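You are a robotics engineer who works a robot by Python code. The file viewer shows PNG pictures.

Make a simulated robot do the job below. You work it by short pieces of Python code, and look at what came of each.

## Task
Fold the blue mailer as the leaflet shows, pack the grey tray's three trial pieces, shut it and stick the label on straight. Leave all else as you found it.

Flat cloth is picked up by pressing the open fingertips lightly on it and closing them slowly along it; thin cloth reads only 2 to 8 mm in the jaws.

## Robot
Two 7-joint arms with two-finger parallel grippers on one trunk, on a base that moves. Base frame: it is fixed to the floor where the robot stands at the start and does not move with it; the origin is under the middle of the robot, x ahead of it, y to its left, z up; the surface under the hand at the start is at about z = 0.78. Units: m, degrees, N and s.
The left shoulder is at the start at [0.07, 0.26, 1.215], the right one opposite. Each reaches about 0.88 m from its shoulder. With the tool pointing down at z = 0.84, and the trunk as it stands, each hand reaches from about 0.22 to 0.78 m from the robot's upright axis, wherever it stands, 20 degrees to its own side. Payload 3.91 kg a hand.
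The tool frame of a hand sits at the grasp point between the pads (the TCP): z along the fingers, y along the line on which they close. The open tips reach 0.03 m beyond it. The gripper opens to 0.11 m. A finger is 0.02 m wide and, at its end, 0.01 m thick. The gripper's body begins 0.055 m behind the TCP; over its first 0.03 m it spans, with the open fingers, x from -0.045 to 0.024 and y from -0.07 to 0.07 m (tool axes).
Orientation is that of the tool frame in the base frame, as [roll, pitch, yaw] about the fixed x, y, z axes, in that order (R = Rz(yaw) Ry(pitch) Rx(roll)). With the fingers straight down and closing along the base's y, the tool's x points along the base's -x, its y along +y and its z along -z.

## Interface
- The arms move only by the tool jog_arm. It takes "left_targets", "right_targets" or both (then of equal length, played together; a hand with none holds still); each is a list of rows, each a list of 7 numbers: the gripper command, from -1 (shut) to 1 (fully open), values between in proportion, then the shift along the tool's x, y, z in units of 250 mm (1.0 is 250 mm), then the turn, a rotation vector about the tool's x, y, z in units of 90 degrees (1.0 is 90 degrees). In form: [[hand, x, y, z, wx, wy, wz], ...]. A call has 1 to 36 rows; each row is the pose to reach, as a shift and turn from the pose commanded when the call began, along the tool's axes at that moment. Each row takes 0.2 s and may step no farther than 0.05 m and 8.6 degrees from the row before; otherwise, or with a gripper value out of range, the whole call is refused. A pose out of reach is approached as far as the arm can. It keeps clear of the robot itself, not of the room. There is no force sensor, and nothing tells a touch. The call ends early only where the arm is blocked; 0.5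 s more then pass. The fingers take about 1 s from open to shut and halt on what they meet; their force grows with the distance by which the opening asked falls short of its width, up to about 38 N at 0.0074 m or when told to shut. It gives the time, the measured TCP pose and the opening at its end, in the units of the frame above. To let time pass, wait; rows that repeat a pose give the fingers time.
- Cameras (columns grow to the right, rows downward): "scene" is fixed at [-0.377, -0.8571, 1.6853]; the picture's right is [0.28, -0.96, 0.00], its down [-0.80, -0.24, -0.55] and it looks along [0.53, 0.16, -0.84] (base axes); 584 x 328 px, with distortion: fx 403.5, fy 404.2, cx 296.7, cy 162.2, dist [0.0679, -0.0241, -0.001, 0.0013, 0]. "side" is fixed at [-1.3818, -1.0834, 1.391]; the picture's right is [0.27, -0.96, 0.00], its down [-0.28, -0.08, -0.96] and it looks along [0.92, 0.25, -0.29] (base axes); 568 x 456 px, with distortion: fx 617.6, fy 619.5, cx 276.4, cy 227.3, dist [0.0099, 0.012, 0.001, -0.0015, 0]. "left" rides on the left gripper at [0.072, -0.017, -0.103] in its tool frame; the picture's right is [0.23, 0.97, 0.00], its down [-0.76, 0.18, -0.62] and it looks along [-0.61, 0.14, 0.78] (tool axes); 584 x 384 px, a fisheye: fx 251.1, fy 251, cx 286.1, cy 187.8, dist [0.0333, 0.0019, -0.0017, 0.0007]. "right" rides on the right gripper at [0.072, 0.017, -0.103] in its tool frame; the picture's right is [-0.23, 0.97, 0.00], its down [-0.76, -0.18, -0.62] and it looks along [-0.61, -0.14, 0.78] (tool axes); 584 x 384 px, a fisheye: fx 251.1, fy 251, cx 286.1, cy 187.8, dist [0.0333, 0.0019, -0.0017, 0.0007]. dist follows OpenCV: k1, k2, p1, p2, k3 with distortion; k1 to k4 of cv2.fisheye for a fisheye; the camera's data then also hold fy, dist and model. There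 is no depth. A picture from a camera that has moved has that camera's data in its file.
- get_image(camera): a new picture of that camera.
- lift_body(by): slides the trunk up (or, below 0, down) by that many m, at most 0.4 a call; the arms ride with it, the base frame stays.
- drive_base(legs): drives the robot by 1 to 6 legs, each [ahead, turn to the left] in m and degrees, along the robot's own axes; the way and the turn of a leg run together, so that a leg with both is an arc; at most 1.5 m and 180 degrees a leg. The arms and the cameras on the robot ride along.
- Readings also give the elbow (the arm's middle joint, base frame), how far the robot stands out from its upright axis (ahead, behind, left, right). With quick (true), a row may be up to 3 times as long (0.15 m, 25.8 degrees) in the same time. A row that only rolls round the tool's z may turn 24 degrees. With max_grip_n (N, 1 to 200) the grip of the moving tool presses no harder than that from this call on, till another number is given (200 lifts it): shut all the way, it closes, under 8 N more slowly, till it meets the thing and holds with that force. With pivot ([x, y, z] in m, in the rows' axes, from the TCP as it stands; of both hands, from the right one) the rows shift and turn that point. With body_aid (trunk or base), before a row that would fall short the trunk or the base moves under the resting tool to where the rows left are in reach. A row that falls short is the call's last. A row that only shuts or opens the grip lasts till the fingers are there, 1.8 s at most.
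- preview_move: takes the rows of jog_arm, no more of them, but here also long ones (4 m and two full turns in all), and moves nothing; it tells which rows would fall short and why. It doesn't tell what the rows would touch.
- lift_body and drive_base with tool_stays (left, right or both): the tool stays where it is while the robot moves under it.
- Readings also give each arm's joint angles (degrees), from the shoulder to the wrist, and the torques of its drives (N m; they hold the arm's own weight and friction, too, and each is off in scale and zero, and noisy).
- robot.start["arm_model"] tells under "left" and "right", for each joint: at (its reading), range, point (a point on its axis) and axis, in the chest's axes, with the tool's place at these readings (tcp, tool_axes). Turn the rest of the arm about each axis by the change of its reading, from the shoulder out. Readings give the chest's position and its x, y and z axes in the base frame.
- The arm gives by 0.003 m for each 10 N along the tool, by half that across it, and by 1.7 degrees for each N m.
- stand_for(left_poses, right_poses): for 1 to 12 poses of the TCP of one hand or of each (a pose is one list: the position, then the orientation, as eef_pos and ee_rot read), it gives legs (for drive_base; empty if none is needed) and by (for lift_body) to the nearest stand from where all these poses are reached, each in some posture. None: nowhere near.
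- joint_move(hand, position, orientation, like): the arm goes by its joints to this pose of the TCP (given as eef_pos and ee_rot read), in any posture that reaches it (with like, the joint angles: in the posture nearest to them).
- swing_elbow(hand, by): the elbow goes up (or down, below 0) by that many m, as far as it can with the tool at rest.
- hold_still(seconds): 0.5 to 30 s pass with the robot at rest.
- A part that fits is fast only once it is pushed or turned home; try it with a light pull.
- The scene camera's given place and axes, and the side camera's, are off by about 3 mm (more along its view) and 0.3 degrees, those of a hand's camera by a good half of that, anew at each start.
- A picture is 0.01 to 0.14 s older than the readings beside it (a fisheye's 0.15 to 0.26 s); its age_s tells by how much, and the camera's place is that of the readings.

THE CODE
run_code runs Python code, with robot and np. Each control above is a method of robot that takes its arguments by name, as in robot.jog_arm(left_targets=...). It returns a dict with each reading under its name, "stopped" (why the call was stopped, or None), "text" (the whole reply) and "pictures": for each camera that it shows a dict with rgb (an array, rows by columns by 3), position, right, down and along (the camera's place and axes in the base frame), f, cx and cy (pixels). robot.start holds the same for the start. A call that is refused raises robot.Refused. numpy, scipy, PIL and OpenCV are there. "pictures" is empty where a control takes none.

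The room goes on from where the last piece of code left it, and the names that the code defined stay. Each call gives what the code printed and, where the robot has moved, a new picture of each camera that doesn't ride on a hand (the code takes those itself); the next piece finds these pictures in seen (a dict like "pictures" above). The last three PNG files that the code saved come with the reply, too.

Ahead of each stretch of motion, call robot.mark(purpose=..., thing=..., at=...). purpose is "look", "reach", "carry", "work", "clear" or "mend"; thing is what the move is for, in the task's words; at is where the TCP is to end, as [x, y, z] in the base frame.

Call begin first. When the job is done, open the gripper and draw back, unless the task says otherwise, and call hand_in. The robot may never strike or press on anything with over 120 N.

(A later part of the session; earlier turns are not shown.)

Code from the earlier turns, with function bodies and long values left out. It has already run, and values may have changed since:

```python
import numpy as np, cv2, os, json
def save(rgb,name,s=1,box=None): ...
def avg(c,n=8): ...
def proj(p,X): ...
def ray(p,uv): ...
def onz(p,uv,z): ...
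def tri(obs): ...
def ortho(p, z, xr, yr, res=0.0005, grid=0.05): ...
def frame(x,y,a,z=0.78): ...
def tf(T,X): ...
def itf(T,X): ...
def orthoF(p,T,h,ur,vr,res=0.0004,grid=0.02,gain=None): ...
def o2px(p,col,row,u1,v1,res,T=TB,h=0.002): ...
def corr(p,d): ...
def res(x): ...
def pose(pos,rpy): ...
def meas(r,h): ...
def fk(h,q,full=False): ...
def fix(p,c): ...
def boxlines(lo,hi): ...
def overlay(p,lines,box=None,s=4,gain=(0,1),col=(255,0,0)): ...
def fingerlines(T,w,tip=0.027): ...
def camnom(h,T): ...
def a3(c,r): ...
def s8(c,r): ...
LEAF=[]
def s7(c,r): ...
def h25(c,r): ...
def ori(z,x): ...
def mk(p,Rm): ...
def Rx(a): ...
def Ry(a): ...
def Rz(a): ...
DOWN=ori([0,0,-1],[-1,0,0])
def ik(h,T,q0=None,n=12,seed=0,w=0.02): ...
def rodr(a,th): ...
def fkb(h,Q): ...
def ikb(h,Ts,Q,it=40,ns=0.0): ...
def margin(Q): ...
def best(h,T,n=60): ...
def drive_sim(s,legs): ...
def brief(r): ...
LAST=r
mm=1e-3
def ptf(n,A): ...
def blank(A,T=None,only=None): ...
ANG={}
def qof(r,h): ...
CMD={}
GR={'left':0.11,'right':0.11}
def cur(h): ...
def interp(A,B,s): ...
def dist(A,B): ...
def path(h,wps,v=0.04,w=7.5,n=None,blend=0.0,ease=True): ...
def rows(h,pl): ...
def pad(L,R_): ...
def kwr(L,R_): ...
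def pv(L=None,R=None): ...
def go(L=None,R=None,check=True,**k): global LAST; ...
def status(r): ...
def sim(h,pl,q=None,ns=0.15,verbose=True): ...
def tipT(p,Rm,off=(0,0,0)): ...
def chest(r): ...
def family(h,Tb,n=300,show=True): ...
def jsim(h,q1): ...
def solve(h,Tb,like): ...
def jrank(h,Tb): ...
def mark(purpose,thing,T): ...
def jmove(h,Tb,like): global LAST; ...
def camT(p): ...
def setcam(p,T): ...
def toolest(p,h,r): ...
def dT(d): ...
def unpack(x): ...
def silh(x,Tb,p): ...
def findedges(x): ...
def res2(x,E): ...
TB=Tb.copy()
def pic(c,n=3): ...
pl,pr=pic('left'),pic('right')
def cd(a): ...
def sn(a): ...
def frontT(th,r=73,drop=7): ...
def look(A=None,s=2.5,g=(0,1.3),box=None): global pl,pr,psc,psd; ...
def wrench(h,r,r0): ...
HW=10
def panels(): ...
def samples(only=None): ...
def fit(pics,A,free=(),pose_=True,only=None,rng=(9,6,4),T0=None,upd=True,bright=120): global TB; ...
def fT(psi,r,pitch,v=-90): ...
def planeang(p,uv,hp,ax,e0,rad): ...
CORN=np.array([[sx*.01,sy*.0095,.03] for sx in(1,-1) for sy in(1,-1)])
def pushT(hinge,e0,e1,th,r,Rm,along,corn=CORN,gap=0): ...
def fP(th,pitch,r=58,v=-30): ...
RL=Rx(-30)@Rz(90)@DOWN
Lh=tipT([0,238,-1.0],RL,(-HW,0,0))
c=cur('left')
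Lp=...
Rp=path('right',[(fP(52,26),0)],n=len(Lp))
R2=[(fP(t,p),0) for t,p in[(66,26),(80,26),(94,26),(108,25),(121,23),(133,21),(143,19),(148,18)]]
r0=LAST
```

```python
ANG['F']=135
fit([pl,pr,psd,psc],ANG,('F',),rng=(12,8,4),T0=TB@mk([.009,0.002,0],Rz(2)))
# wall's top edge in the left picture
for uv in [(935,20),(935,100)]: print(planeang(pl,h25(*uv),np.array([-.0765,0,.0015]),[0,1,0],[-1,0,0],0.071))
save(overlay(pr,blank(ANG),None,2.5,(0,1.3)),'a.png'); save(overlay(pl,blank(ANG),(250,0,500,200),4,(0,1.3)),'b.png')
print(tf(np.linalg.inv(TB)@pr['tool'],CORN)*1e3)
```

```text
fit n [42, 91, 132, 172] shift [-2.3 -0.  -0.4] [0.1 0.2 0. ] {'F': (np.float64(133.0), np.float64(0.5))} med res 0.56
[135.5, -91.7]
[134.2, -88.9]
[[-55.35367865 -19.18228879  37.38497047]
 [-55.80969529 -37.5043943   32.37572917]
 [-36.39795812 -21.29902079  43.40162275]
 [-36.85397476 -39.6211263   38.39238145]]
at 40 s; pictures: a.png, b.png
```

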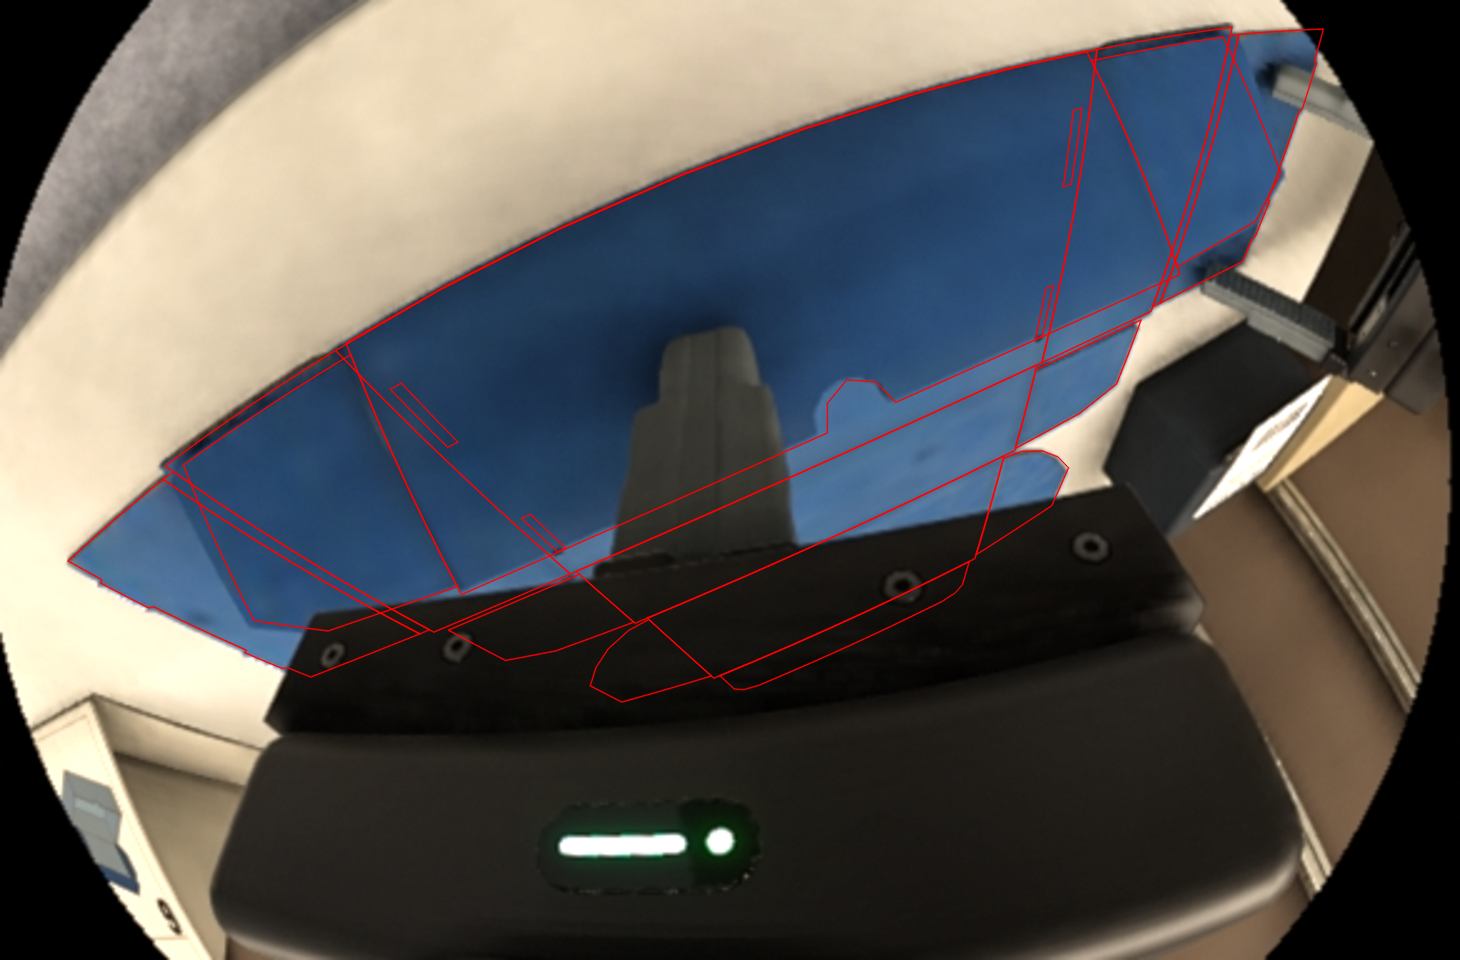

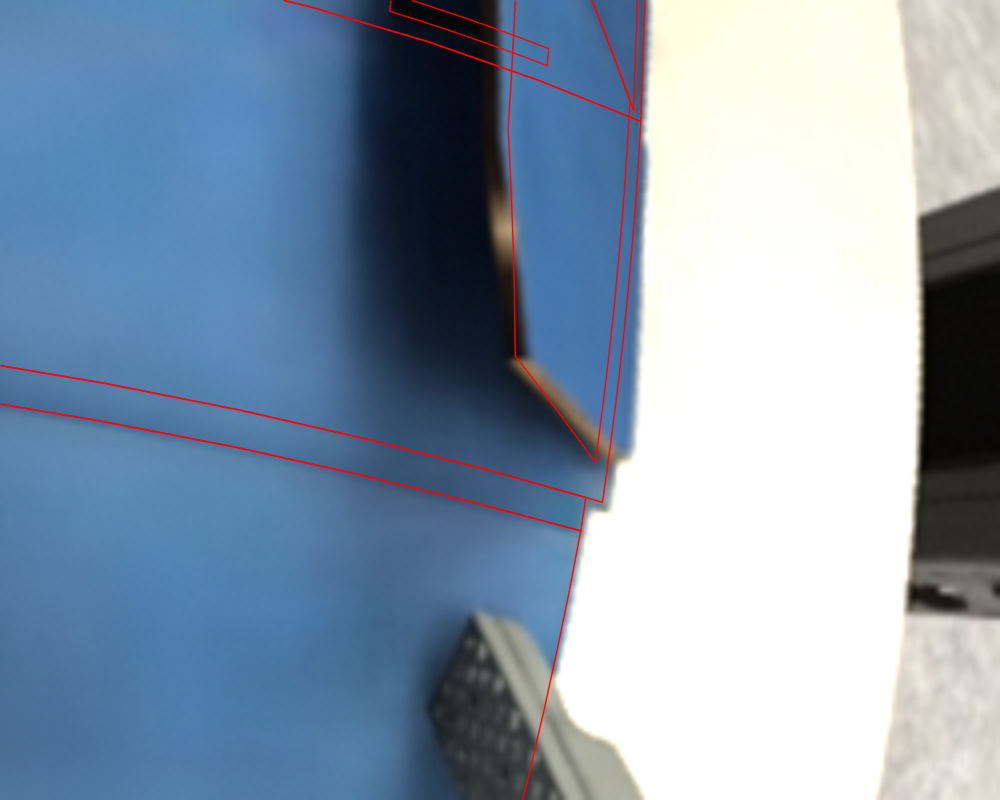

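```python
T133=fP(133,18,r=54,v=-30); print((T133[:3,3]*1e3).round(1),(cur('right')[:3,3]*1e3).round(1))
Rp=[(T133,0)]*8+[(fP(t,18,r=r_),0) for t,r_ in((124,56),(108,58),(90,60),(74,63),(62,70))]
GRs=GR['right']; sv=CMD['right'].copy(); CMD['right']=TB@Rp[-1][0]
R3=path('right',[(tipT([-110,-60,105],Rx(12)@Ry(-16)@DOWN),0.02,0.03),(tipT([40,-130,120],Rx(8)@Ry(-10)@DOWN),0.08),(tipT([150,-145,75],Rx(3)@Ry(-5)@DOWN),0.11)],blend=1.2)
CMD['right']=sv; Rp+=R3; print(len(Rp)); sim('right',Rp)
mark('clear','blue mailer (front wall)',Rp[-1][0])
go(None,Rp)
ANG['F']=63; look()
fit([pl,pr,psd,psc],ANG,('F',),rng=(8,6,4))
save(overlay(psc,blank(ANG),(130,20,340,200),6,(0,1.3)),'a.png')
```

```text
[-59.6 -37.4  68.5] [-53.5 -37.8  60.9]
24
right end q [ 17.  -2. -27.  86.  43. -99. -19.] min margin 10 max err 0.0 elbow [-0.15 -0.22  0.26]
preview: every row is in reach
t 46.2 stopped None chest z 1.3896
  !! ["right joints allow a turn about the tool's z of: [220.0, -140.0]"]
  left cmd [-1.000e-01  2.425e+02  3.000e+01] err [ 1.3 -2.3  3.9] fk [ 0.8 -0.7  4.4] rot [-0.4 -0.2  0.7] w 0.1001
     q [  55.   48. -119.   99.  -15.   -7. -143.] tq [10.94, 6.18, 1.63, 1.32, -0.72, -0.31, -0.14]
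  right cmd [ 147.4 -146.6  104.8] err [-0.1 -1.4  0.2] fk [-1.1 -0.3  0.7] rot [-0.  -0.1  0.1] w 0.1095
     q [ 14.  -4. -19.  89.  19. -98.  -2.] tq [13.21, -2.12, 0.73, 6.39, 0.36, -0.05, -0.09]
fit n [40, 87, 145, 113] shift [ 3.2 -1.3  0.3] [0.2 0.2 0. ] {'F': (np.float64(69.4), np.float64(0.8))} med res 0.38
at 46 s; pictures: scene, side, b.png, c.png, a.png
```

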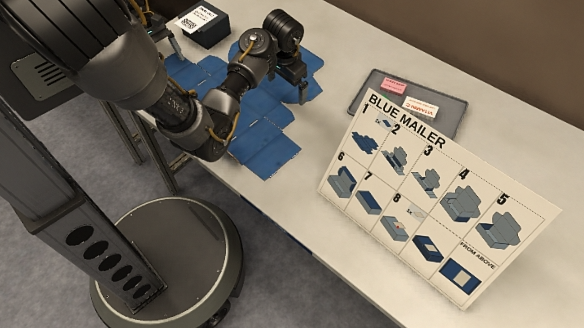

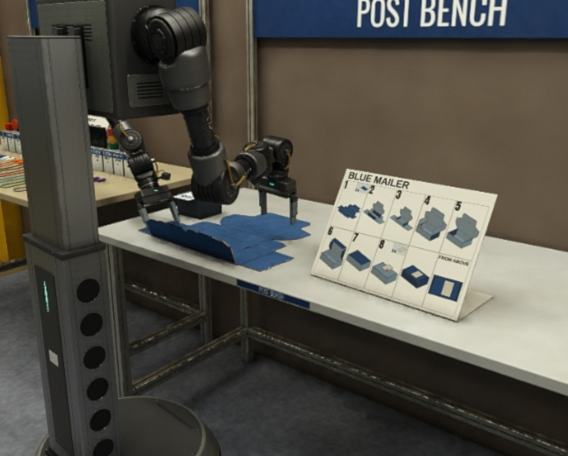

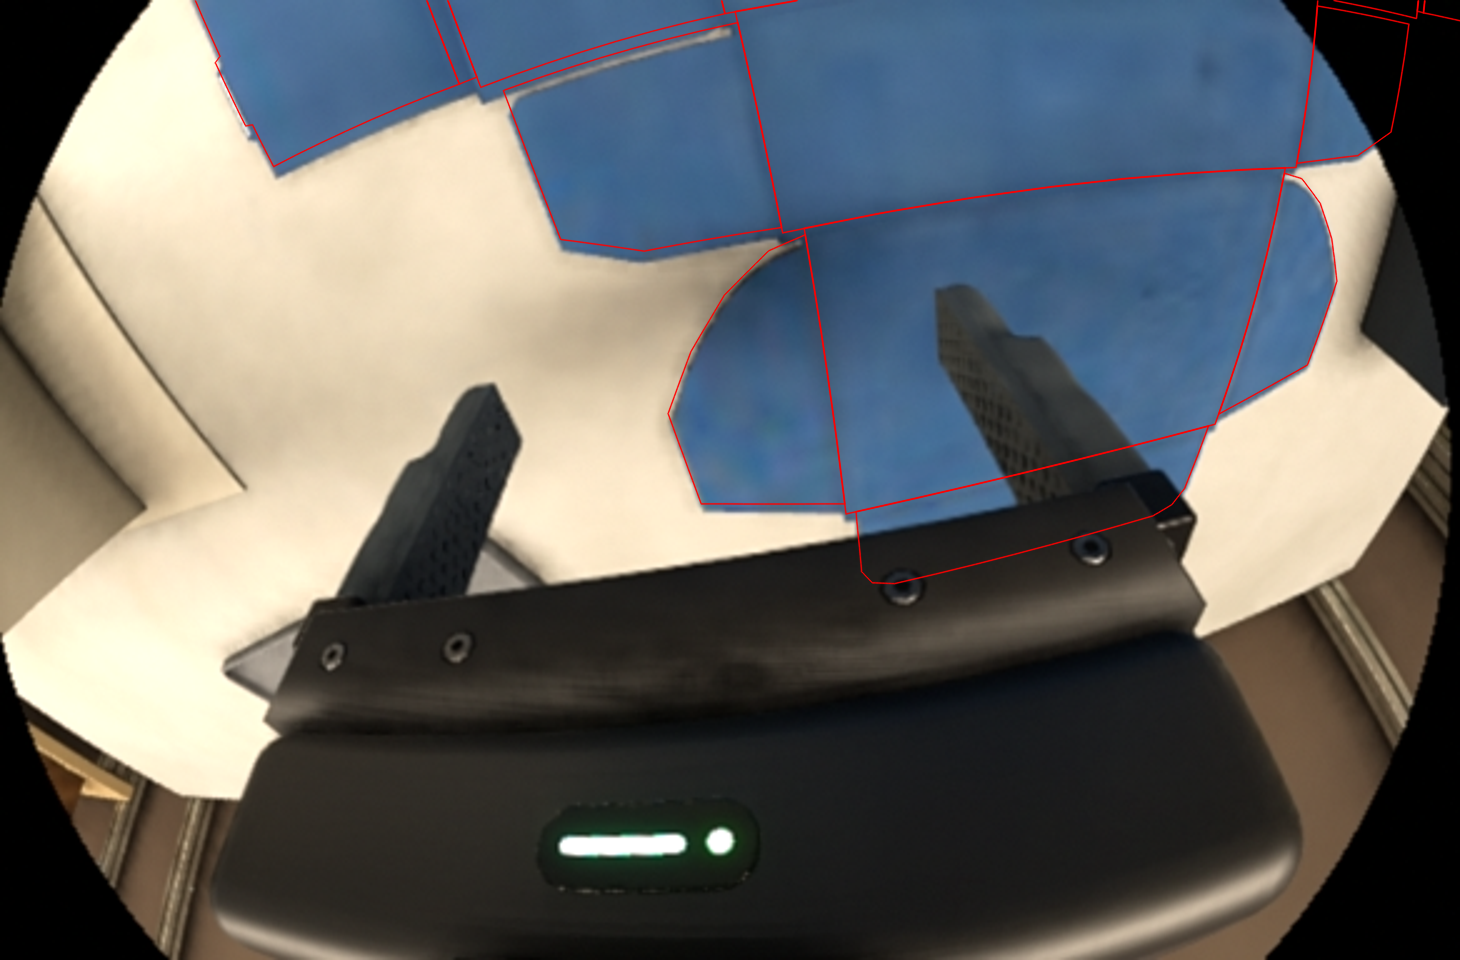

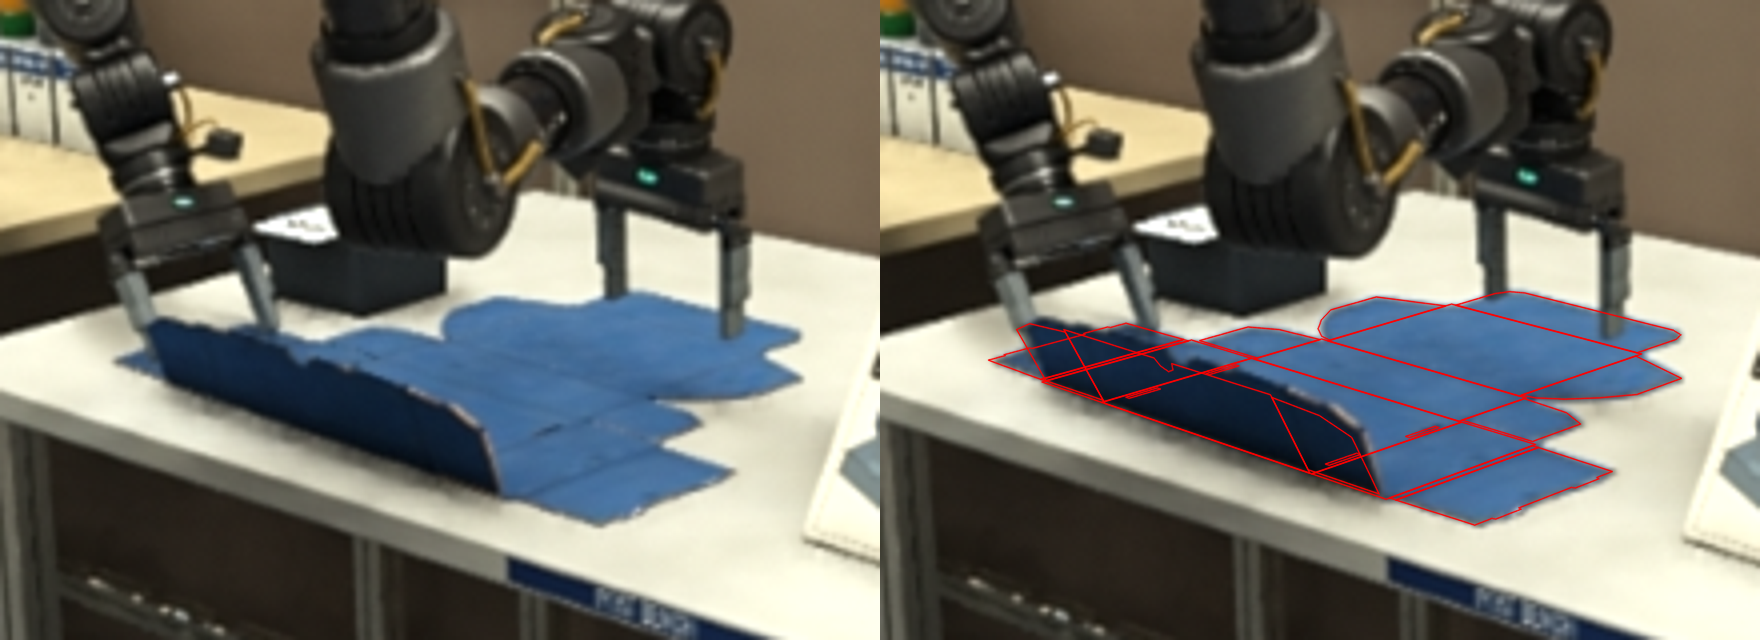

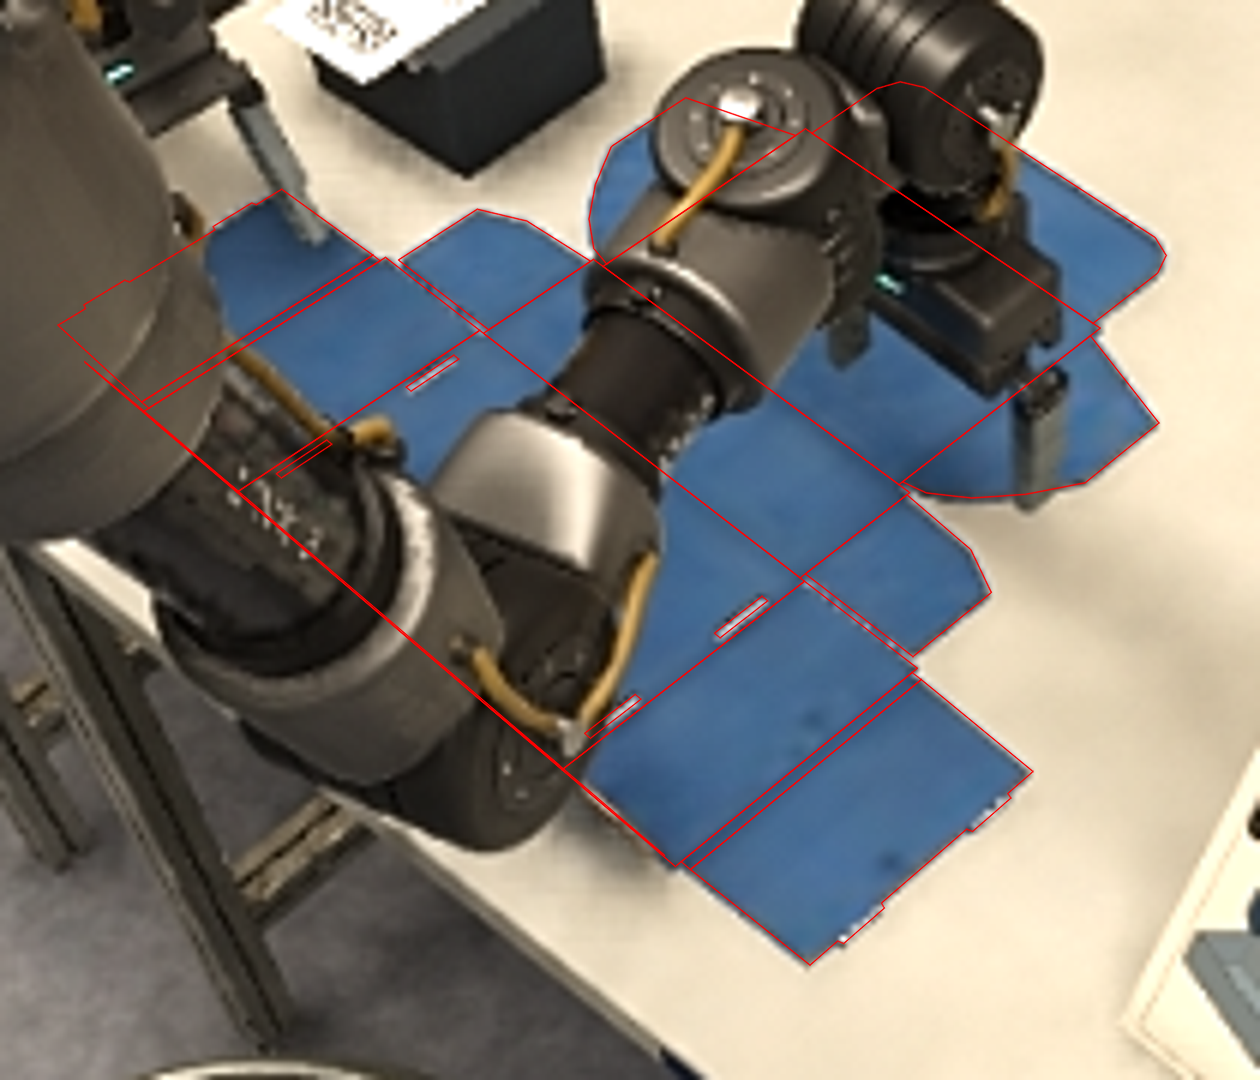

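```python
save(overlay(pl,blank(ANG),(250,0,584,230),4,(0,1.3)),'a.png')
save(overlay(psd,blank(ANG),(130,205,270,280),10,(0,1.3)),'b.png')
save(overlay(pr,blank(ANG),(60,0,560,260),3,(0,1.1)),'c.png')
```

```text
at 46 s; pictures: a.png, b.png, c.png
```

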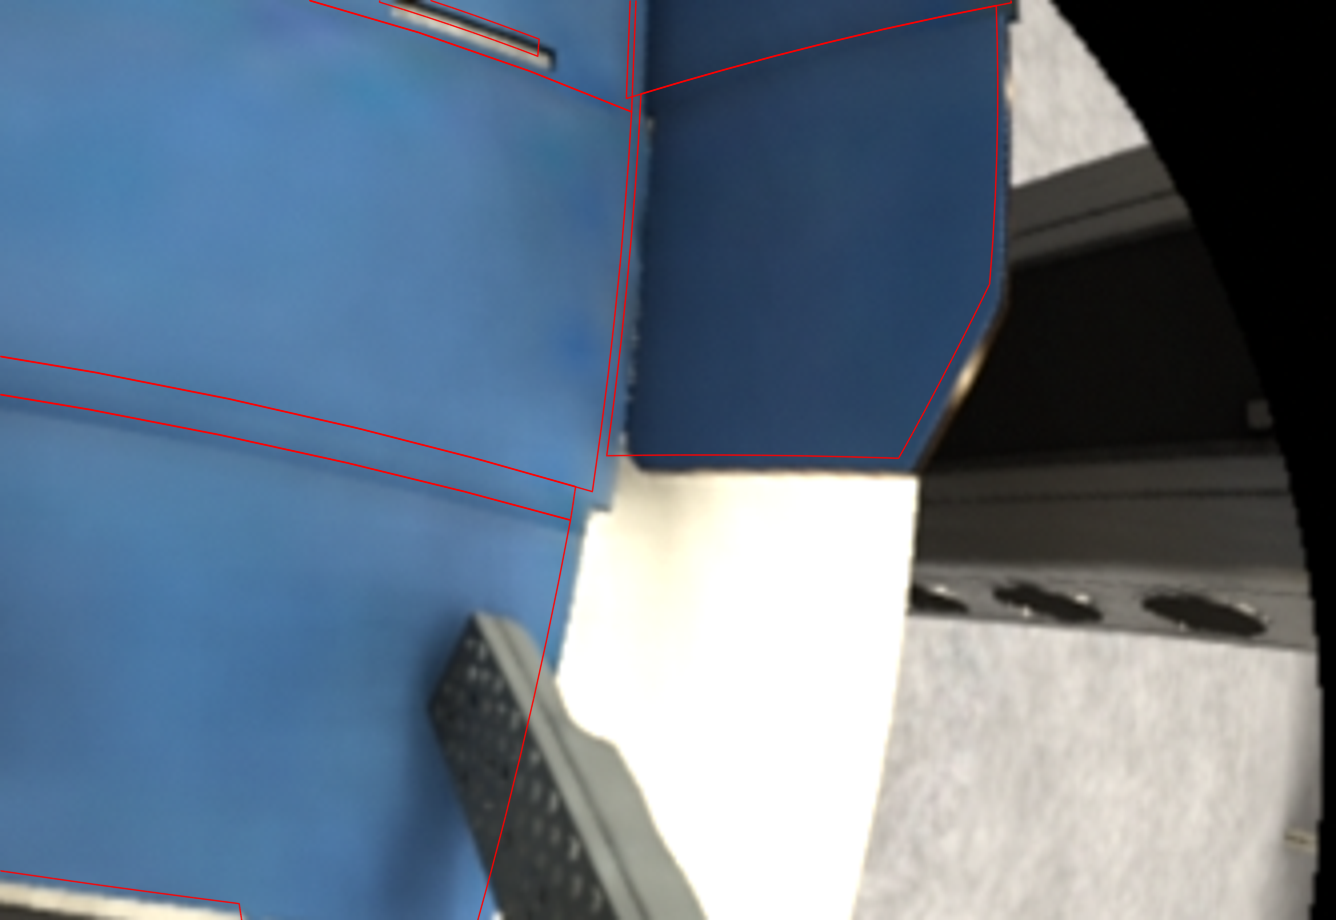

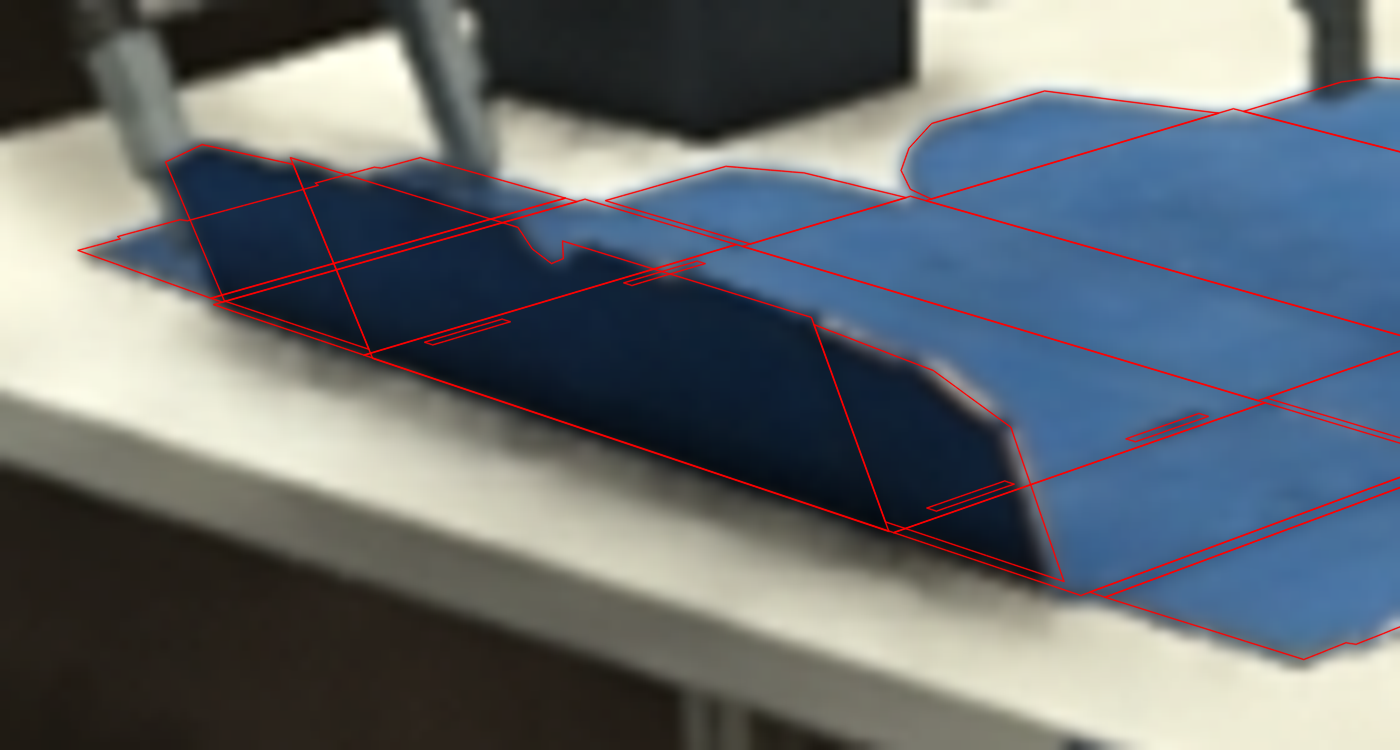

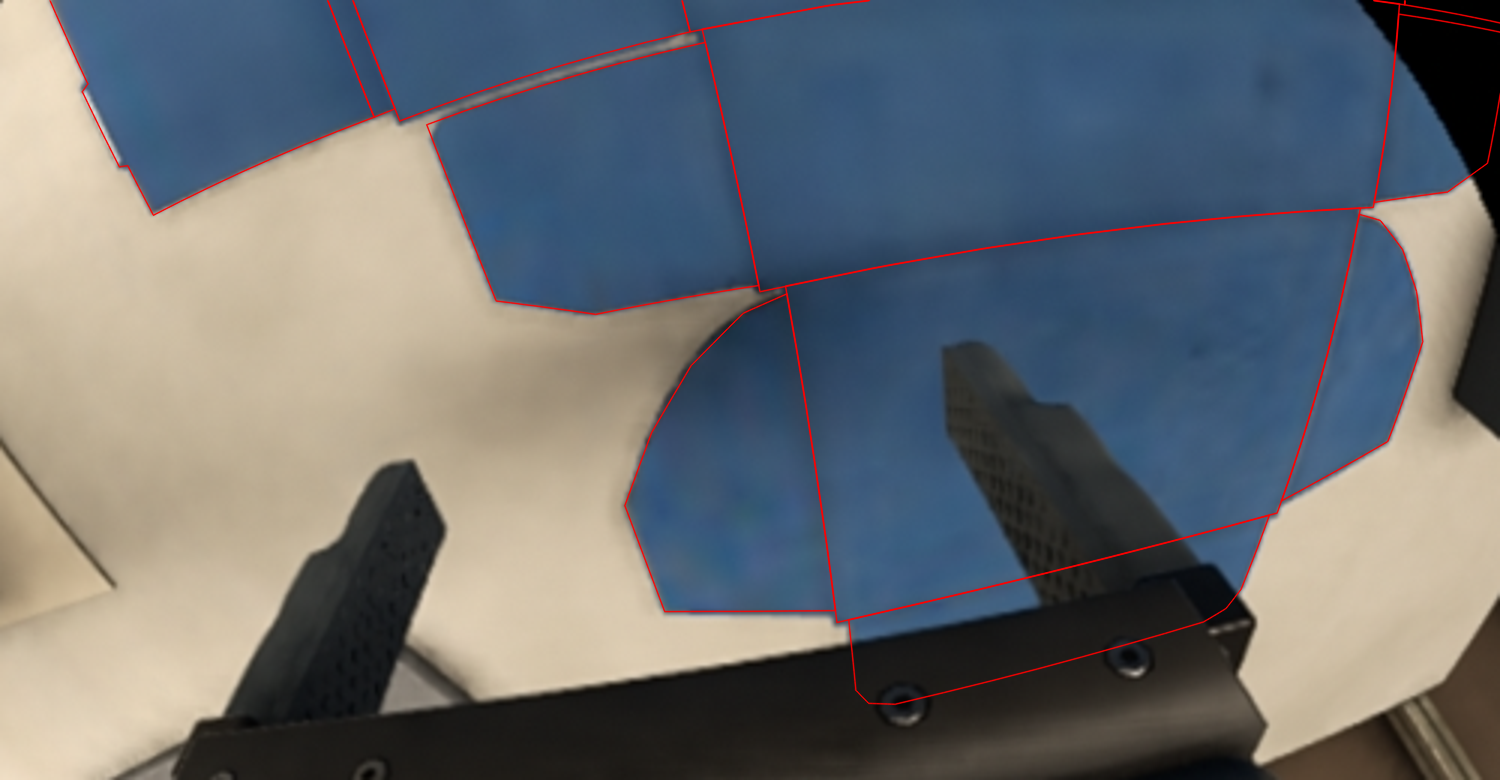

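```python
def segd(a,b,P):
    d=b-a; t=np.clip((P-a)@d/(d@d),0,1); return np.linalg.norm(P-(a+t[:,None]*d),axis=1).min()
LEAFP=np.concatenate([np.linspace(LEAF[0],LEAF[3],30),np.linspace(LEAF[0],LEAF[1],45)]+[np.linspace(LEAF[0]*(1-s)+LEAF[1]*s,LEAF[3]*(1-s)+LEAF[2]*s,20) for s in(.1,.2,.35,.5)])
def armclear(h,q,Cc=None):
    Cc=chest(LAST) if Cc is None else Cc
    x,Rm,Ps,As=fkb(h,np.array(q,float)[None]); P=tf(Cc,Ps[0]); A=As[0]@Cc[:3,:3].T; tcp=tf(Cc,x[0])
    caps=[(P[1],P[3],.055),(P[3]-A[3]*.04,P[3]+A[3]*.04,.055),(P[3],P[4],.045),(P[4]-A[4]*.03,P[4]+A[4]*.03,.048),(P[5]-A[5]*.03,P[5]+A[5]*.03,.04),(P[5],P[5]*.35+tcp*.65,.045)]
    return min(segd(a,b,LEAFP)-r_ for a,b,r_ in caps)
def simc(h,pl,q=None):
    o=sim(h,pl,q); cl=[armclear(h,a[0]) for a in o]; print('   leaflet clearance',(np.array(cl)*1e3).round().astype(int).tolist()); return o[-1][0]
def padT(u,v,h,Rm,w,side=-1): return tipT([u,v,h],Rm,(0,side*w*500,0))
UF=230
def catchT(beta,L,al,w,dh=-1.0): return padT(UF,-109.5-L*cd(beta),1.5+L*sn(beta)+dh,Rx(al)@DOWN,w)
def lidT(th,lam,beta,dr=0):
    """pinch on the right lid flap, tips 13 mm from its crease"""
    Tl=ptf('dR',{'B':th,'lid':lam,'dR':beta})
    T=Tl@tipT([UF,-109.5-13,1.5],Rx(90)@DOWN); T[:3,3]+=dr*mm*np.array([cd(th),0,sn(th)]); return T
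RH=Rx(0.5)@Rz(8)@Ry(-25)@DOWN
c=cur('left'); Lh=tipT([-38,50,-2.0],RH,(HW,0,0))
Lp=path('left',[(mk(c[:3,3]+[0,-0.005,0.03],c[:3,:3]),None),(tipT([-25,62,32],RH,(HW,0,0)),0.085),(Lh,0.085,0.01)],blend=1)
Rp=path('right',[(padT(UF,-183,14,Rx(2.5)@DOWN,0.11),0.11),(padT(UF,-181,-0.8,Rx(2.5)@DOWN,0.11),0.11,0.005)],n=len(Lp),blend=0.7)
sim('left',Lp); q=simc('right',Rp)
C1=[(catchT(b,L,a,0.11),0.11) for b,L,a in[(0,64,2.5),(15,62,12),(35,60,26),(48,45,36)]]+[(lidT(0,0,52),0)]
C2=[(lidT(t,l,b),0) for t,l,b in[(10,0,52),(20,0,50),(30,0,48),(45,0,44),(60,0,38),(75,0,33),(90,0,28),(105,-4,23),(120,-10,18),(133,-15,15)]]
simc('right',C1+C2,q)
pv(Lp[1::2],Rp[1::2]+C1+C2)
for T,g in C2[::3]: print(tf(T,[[0,0,-.19],[.072,.017,-.103]]).round(3).tolist())
```

```text
left end q [  53.   -9. -129.   92.  -79.  -58. -140.] min margin 3 max err 0.0 elbow [0.01 0.18 0.37]
right end q [ 34.  -8. -10.  43.  -6. -77.  16.] min margin 13 max err 0.0 elbow [-0.06 -0.2   0.32]
   leaflet clearance [171, 172, 174, 177, 181, 185, 190, 195, 200, 202, 200, 198, 196, 194, 192, 190, 188, 186, 184]
right end q [  3.  31. -31.  72. -59.  47. -37.] min margin 0 max err 0.0 elbow [-0.26 -0.43  0.28]
   leaflet clearance [189, 158, 113, 92, 65, 50, 42, 41, 39, 55, 61, 61, 57, 52, 50]
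preview: every row is in reach
[[0.196, -0.253, 0.209], [0.135, -0.186, 0.139]]
[[0.071, -0.277, 0.224], [0.054, -0.203, 0.139]]
[[-0.033, -0.315, 0.155], [-0.007, -0.23, 0.083]]
[[-0.065, -0.335, 0.097], [-0.026, -0.246, 0.037]]
at 46 s; pictures: scene, side
```

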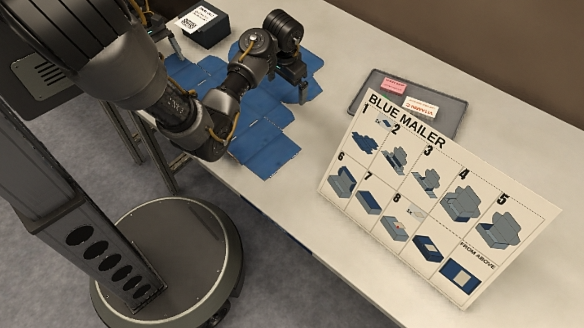

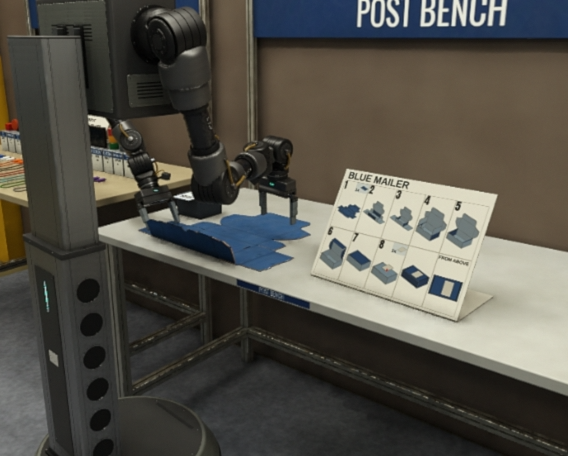

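```python
c=cur('left'); Lup=mk(c[:3,3]+[0,-0.01,0.075],c[:3,:3])
qu=sim('left',path('left',[(Lup,None)]))[-1][0]
Lhov=tipT([-30,60,85],RH,(HW,0,0))
Ci=np.linalg.inv(chest(LAST))@TB
for q1 in family('left',Lhov,show=False):
    if margin(q1)<8: continue
    x,Rm,Ps,As=fkb('left',np.linspace(qu,q1,25)); X=itf(Ci,x)
    low=min(itf(Ci,x[i]+np.array([[0,.065,.03],[0,-.065,.03],[.09,0,-.09]])@Rm[i].T)[:,2].min() for i in range(25))
    print(q1.round(),'m',round(margin(q1)),'len %.2f'%np.linalg.norm(np.diff(x,axis=0),axis=1).sum(),'u',X[:,0].min().round(2),X[:,0].max().round(2),'v',X[:,1].min().round(2),'low %.3f'%low,'elbow',itf(Ci,Ps[-1,3]).round(2))
```

```text
left end q [  57.   54. -109.  112.  -27.  -13. -139.] min margin 30 max err 0.0 elbow [-0.05  0.55  0.47]
[  47.    8. -128.  113.   67. -107.   72.] m 8 len 0.28 u -0.03 0.07 v 0.06 low 0.051 elbow [-0.    0.29  0.34]
[  42.   12. -120.  114.   53. -105.   76.] m 10 len 0.26 u -0.03 0.06 v 0.06 low 0.046 elbow [-0.02  0.32  0.32]
[  36.   16. -109.  115.   35. -103.   83.] m 12 len 0.24 u -0.03 0.05 v 0.06 low 0.040 elbow [-0.05  0.34  0.3 ]
[  30.   18.  -97.  115.   17. -103.   90.] m 12 len 0.23 u -0.03 0.04 v 0.06 low 0.035 elbow [-0.08  0.35  0.29]
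[  24.   19.  -87.  116.    2. -102.   95.] m 13 len 0.22 u -0.03 0.03 v 0.06 low 0.031 elbow [-0.11  0.36  0.27]
[  19.   18.  -78.  116.  -12. -102.  101.] m 13 len 0.22 u -0.03 0.02 v 0.06 low 0.029 elbow [-0.13  0.35  0.26]
[  14.   16.  -69.  115.  -26. -103.  106.] m 12 len 0.21 u -0.03 0.01 v 0.06 low 0.027 elbow [-0.16  0.35  0.25]
[  10.   13.  -61.  115.  -40. -104.  111.] m 11 len 0.21 u -0.03 0.0 v 0.06 low 0.026 elbow [-0.18  0.33  0.24]
[   6.   10.  -52.  114.  -55. -105.  117.] m 10 len 0.22 u -0.03 0.0 v 0.05 low 0.027 elbow [-0.21  0.31  0.24]
at 46 s; pictures: none, as the robot has not moved
```

```python
Lup=mk(c[:3,3]+[0,-0.01,0.085],c[:3,:3]); RH=Rx(0.3)@Ry(-25)@DOWN
Lhov=tipT([-30,60,90],RH,(HW,0,0)); Lh=tipT([-38,50,-1.5],RH,(HW,0,0))
mark('reach','blue mailer (floor, to hold it)',Lh)
Lp=path('left',[(Lup,0.085)],v=0.03); Rp=path('right',[(padT(UF,-186,30,Rx(2.5)@DOWN,0.11),0.11)],n=len(Lp))
go(Lp,Rp)
jmove('left',Lhov,[14,16,-69,115,-26,-103,106]); rL0=LAST
look(); fit([pl,pr,psd,psc],ANG,('F',),rng=(6,4))
save(overlay(pl,blank(ANG),None,2.5),'a.png'); save(overlay(pr,blank(ANG),None,2.5),'b.png')
```

```text
preview: every row is in reach
t 47.9 stopped None chest z 1.389
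  !! ["left joints allow a turn about the tool's z of: [40.0, -310.0]", "right joints allow a turn about the tool's z of: [30.0, -330.0]"]
  left cmd [ -1.9 233.8 115. ] err [0.3 0.7 0.9] fk [1.2 1.2 0. ] rot [ 0.   0.3 -0.2] w 0.0855
     q [  64.   54. -119.  114.  -23.  -12. -136.] tq [14.42, 5.16, 5.57, 3.64, 0.66, 0.42, -0.09]
  right cmd [ 230.  -132.4   62.4] err [ 0.3 -0.4  0.4] fk [0.2 1.2 0.4] rot [-0.3  0.  -0. ] w 0.1095
     q [ 31. -11. -10.  53.  15. -85.  -4.] tq [18.46, -4.07, 1.14, 6.26, 0.25, -0.13, -0.08]
t 52.6 stopped None chest z 1.3894
  left cmd [-33.6  59.8 121.4] err [-1.5 -0.9  1.2] fk [-1.2 -0.5 -0.8] rot [ 0.2  0.2 -0. ] w 0.0855
     q [  14.   18.  -69.  118.  -26. -100.   98.] tq [8.62, -1.47, 2.54, 6.62, 0.39, -0.17, 0.02]
  right cmd [ 230.  -132.4   62.4] err [-0.1 -0.7  0.2] fk [-1.2 -0.7 -0.2] rot [-0.3  0.  -0. ] w 0.1095
     q [ 31. -11. -10.  53.  15. -85.  -4.] tq [19.0, -4.91, 0.48, 6.28, 0.26, -0.24, -0.17]
fit n [124, 56, 136, 62] shift [-0.5  0.3 -0. ] [0.2 0.2 0.1] {'F': (np.float64(70.0), np.float64(0.0))} med res 0.36
at 53 s; pictures: scene, side, c.png, a.png, b.png
```

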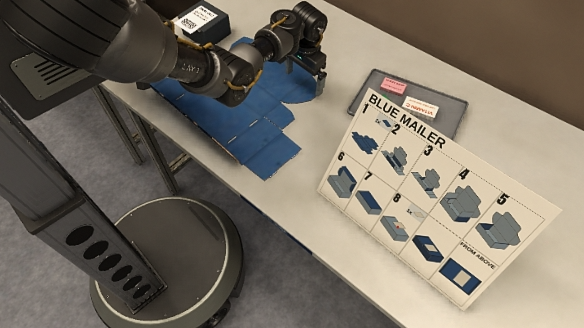

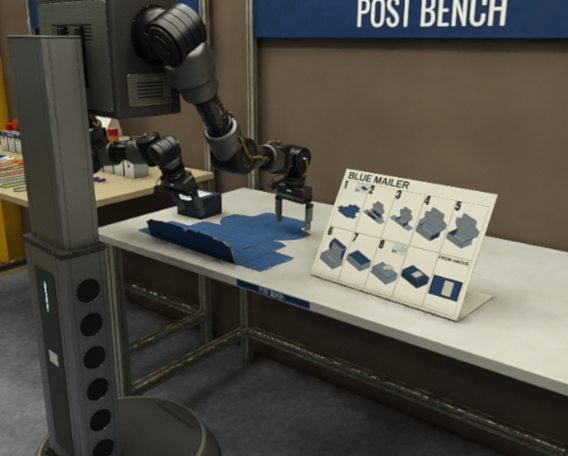

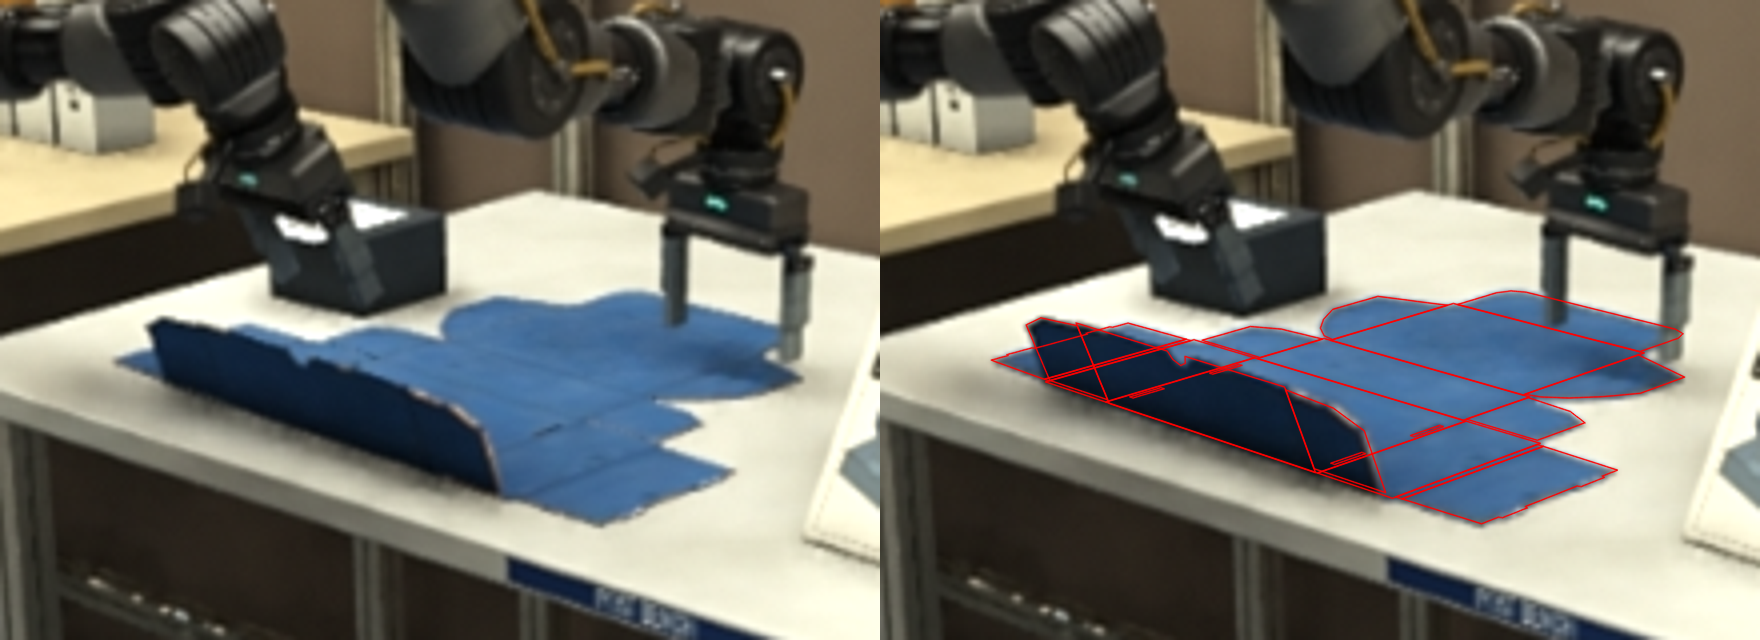

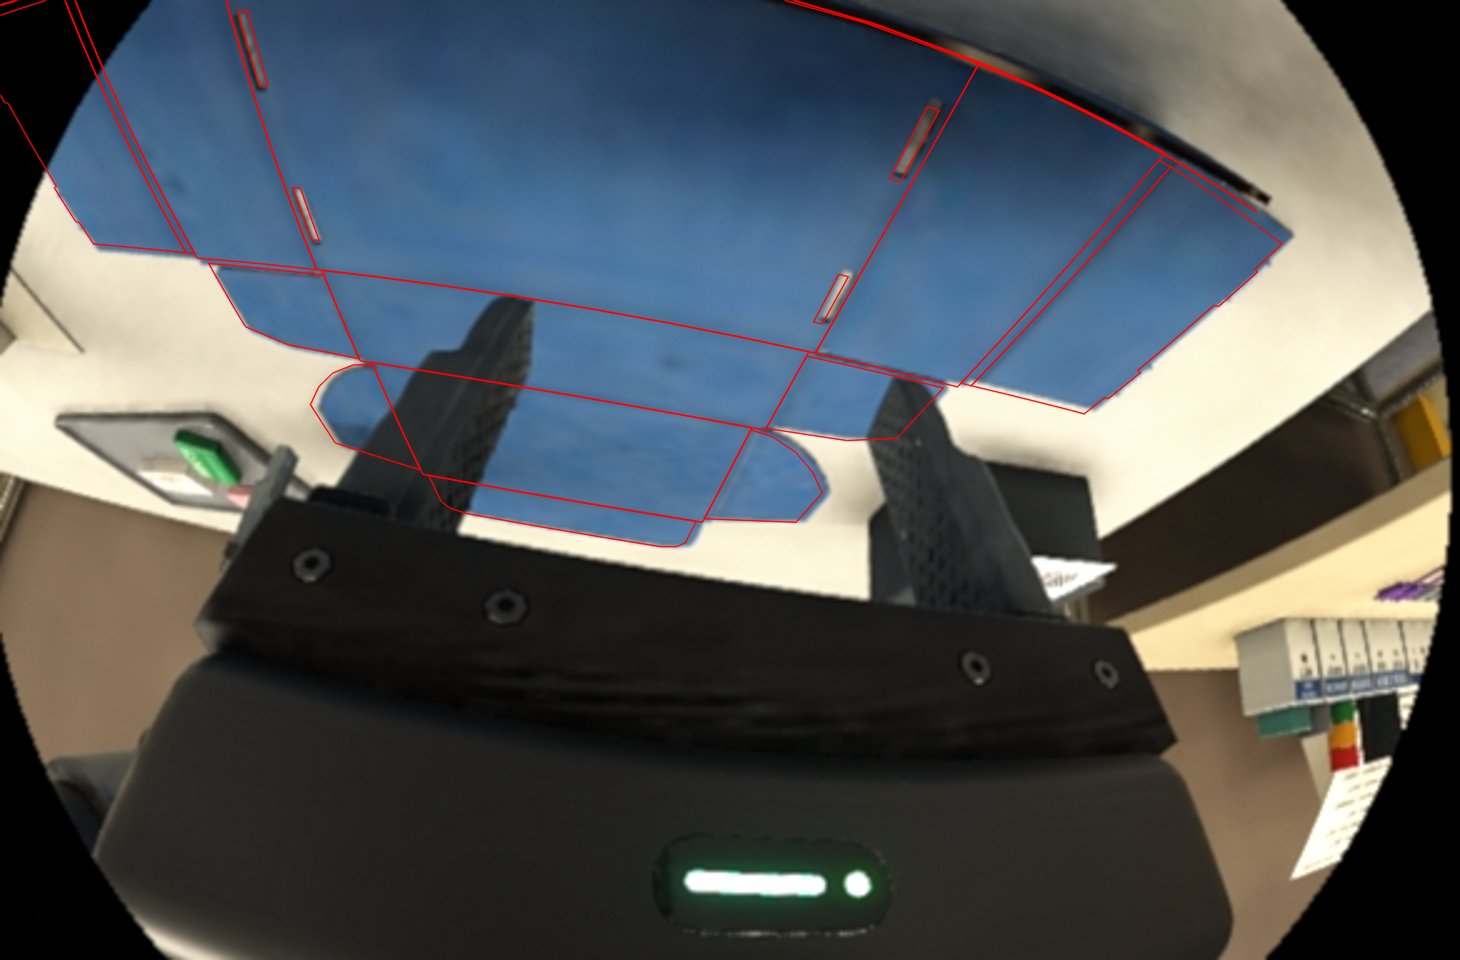

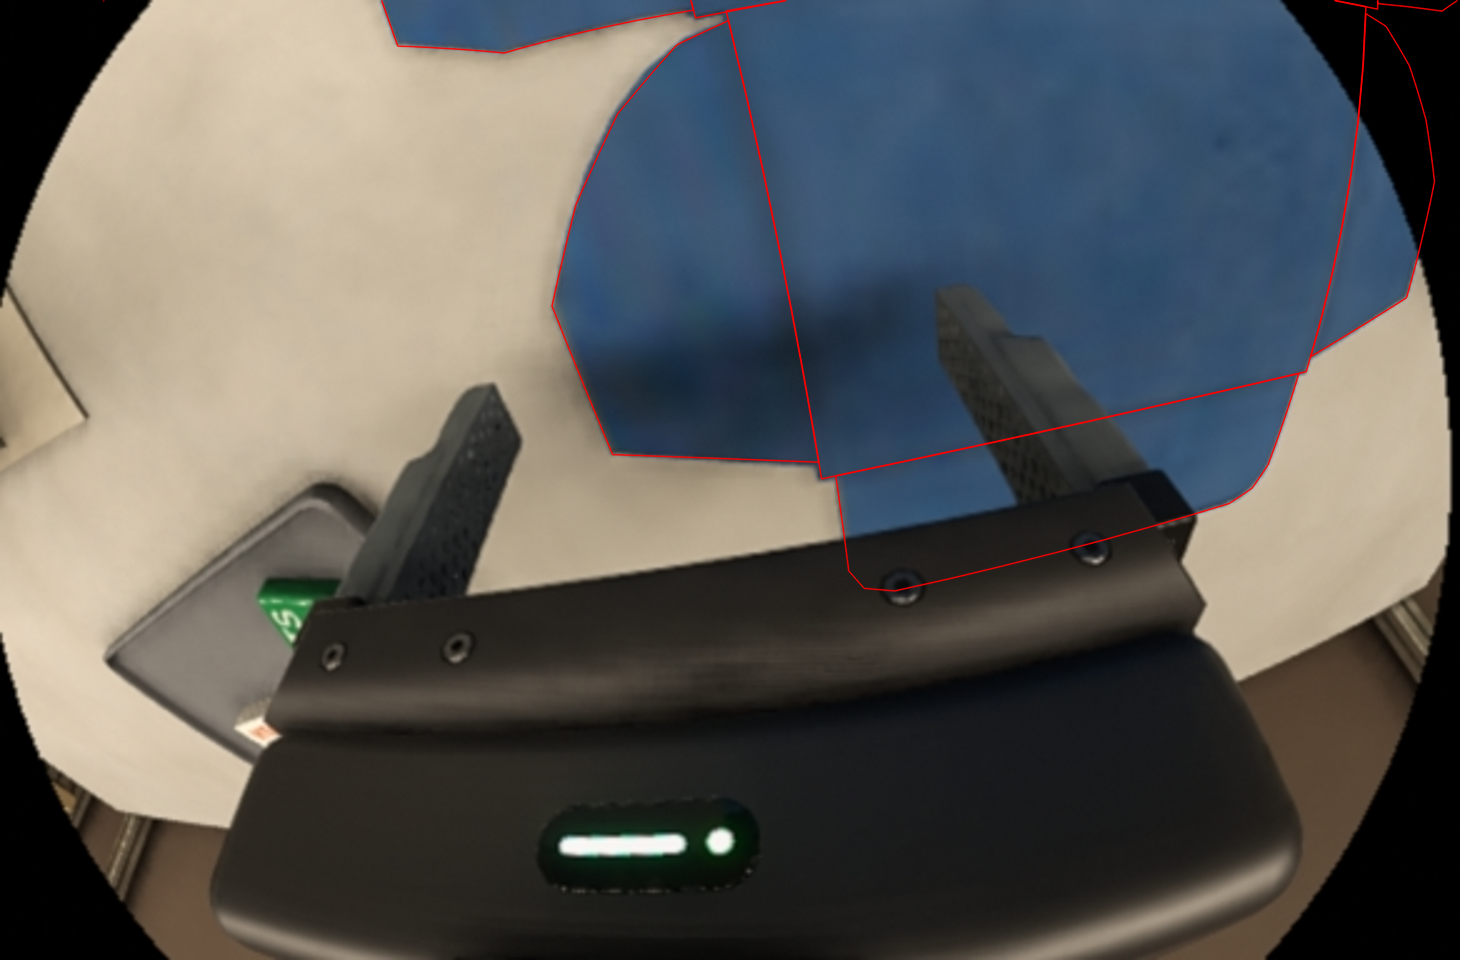

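```python
Lh=tipT([-38,50,-2.0],RH,(HW,0,0))
Lp=path('left',[(tipT([-38,50,12],RH,(HW,0,0)),None,0.03),(Lh,None,0.006)])
Rp=path('right',[(padT(UF,-181,6,Rx(2.5)@DOWN,0.11),0.11,0.012),(padT(UF,-179.5,-0.8,Rx(2.5)@DOWN,0.11),0.11,0.004)],n=len(Lp))
mark('reach','blue mailer (back wall, by the lid flap)',Rp[-1][0]); r0=LAST
go(Lp,Rp)
print(wrench('right',LAST,r0))
pr=pic('right'); save(overlay(pr,blank(ANG),(120,60,440,260),5,(0,1.3)),'a.png')
```

```text
preview: every row is in reach
t 54.2 stopped None chest z 1.3891
  !! ["left joints allow a turn about the tool's z of: [360.0, -190.0]", "right joints allow a turn about the tool's z of: [20.0, -250.0]"]
  left cmd [-41.6  49.8  29.4] err [0.4 0.4 4.7] fk [1.2 1.4 3.6] rot [-0.3 -0.2 -0. ] w 0.0848
     q [ 28.  17. -93. 101. -25. -86. 121.] tq [5.61, 0.59, 0.48, 3.06, -0.11, 0.72, -0.02]
  right cmd [ 230.  -125.9   31.6] err [-0.9 -1.1  0.8] fk [1.2 0.1 0.7] rot [-0.3 -0.1 -0. ] w 0.1094
     q [ 33. -12.  -8.  43.  14. -77.  -3.] tq [19.87, -4.7, 0.18, 6.19, 0.38, -0.14, -0.14]
(array([ 3.5,  0.8, -1.2]), array([-0.74,  0.6 , -0.02]))
at 54 s; pictures: scene, side, a.png
```

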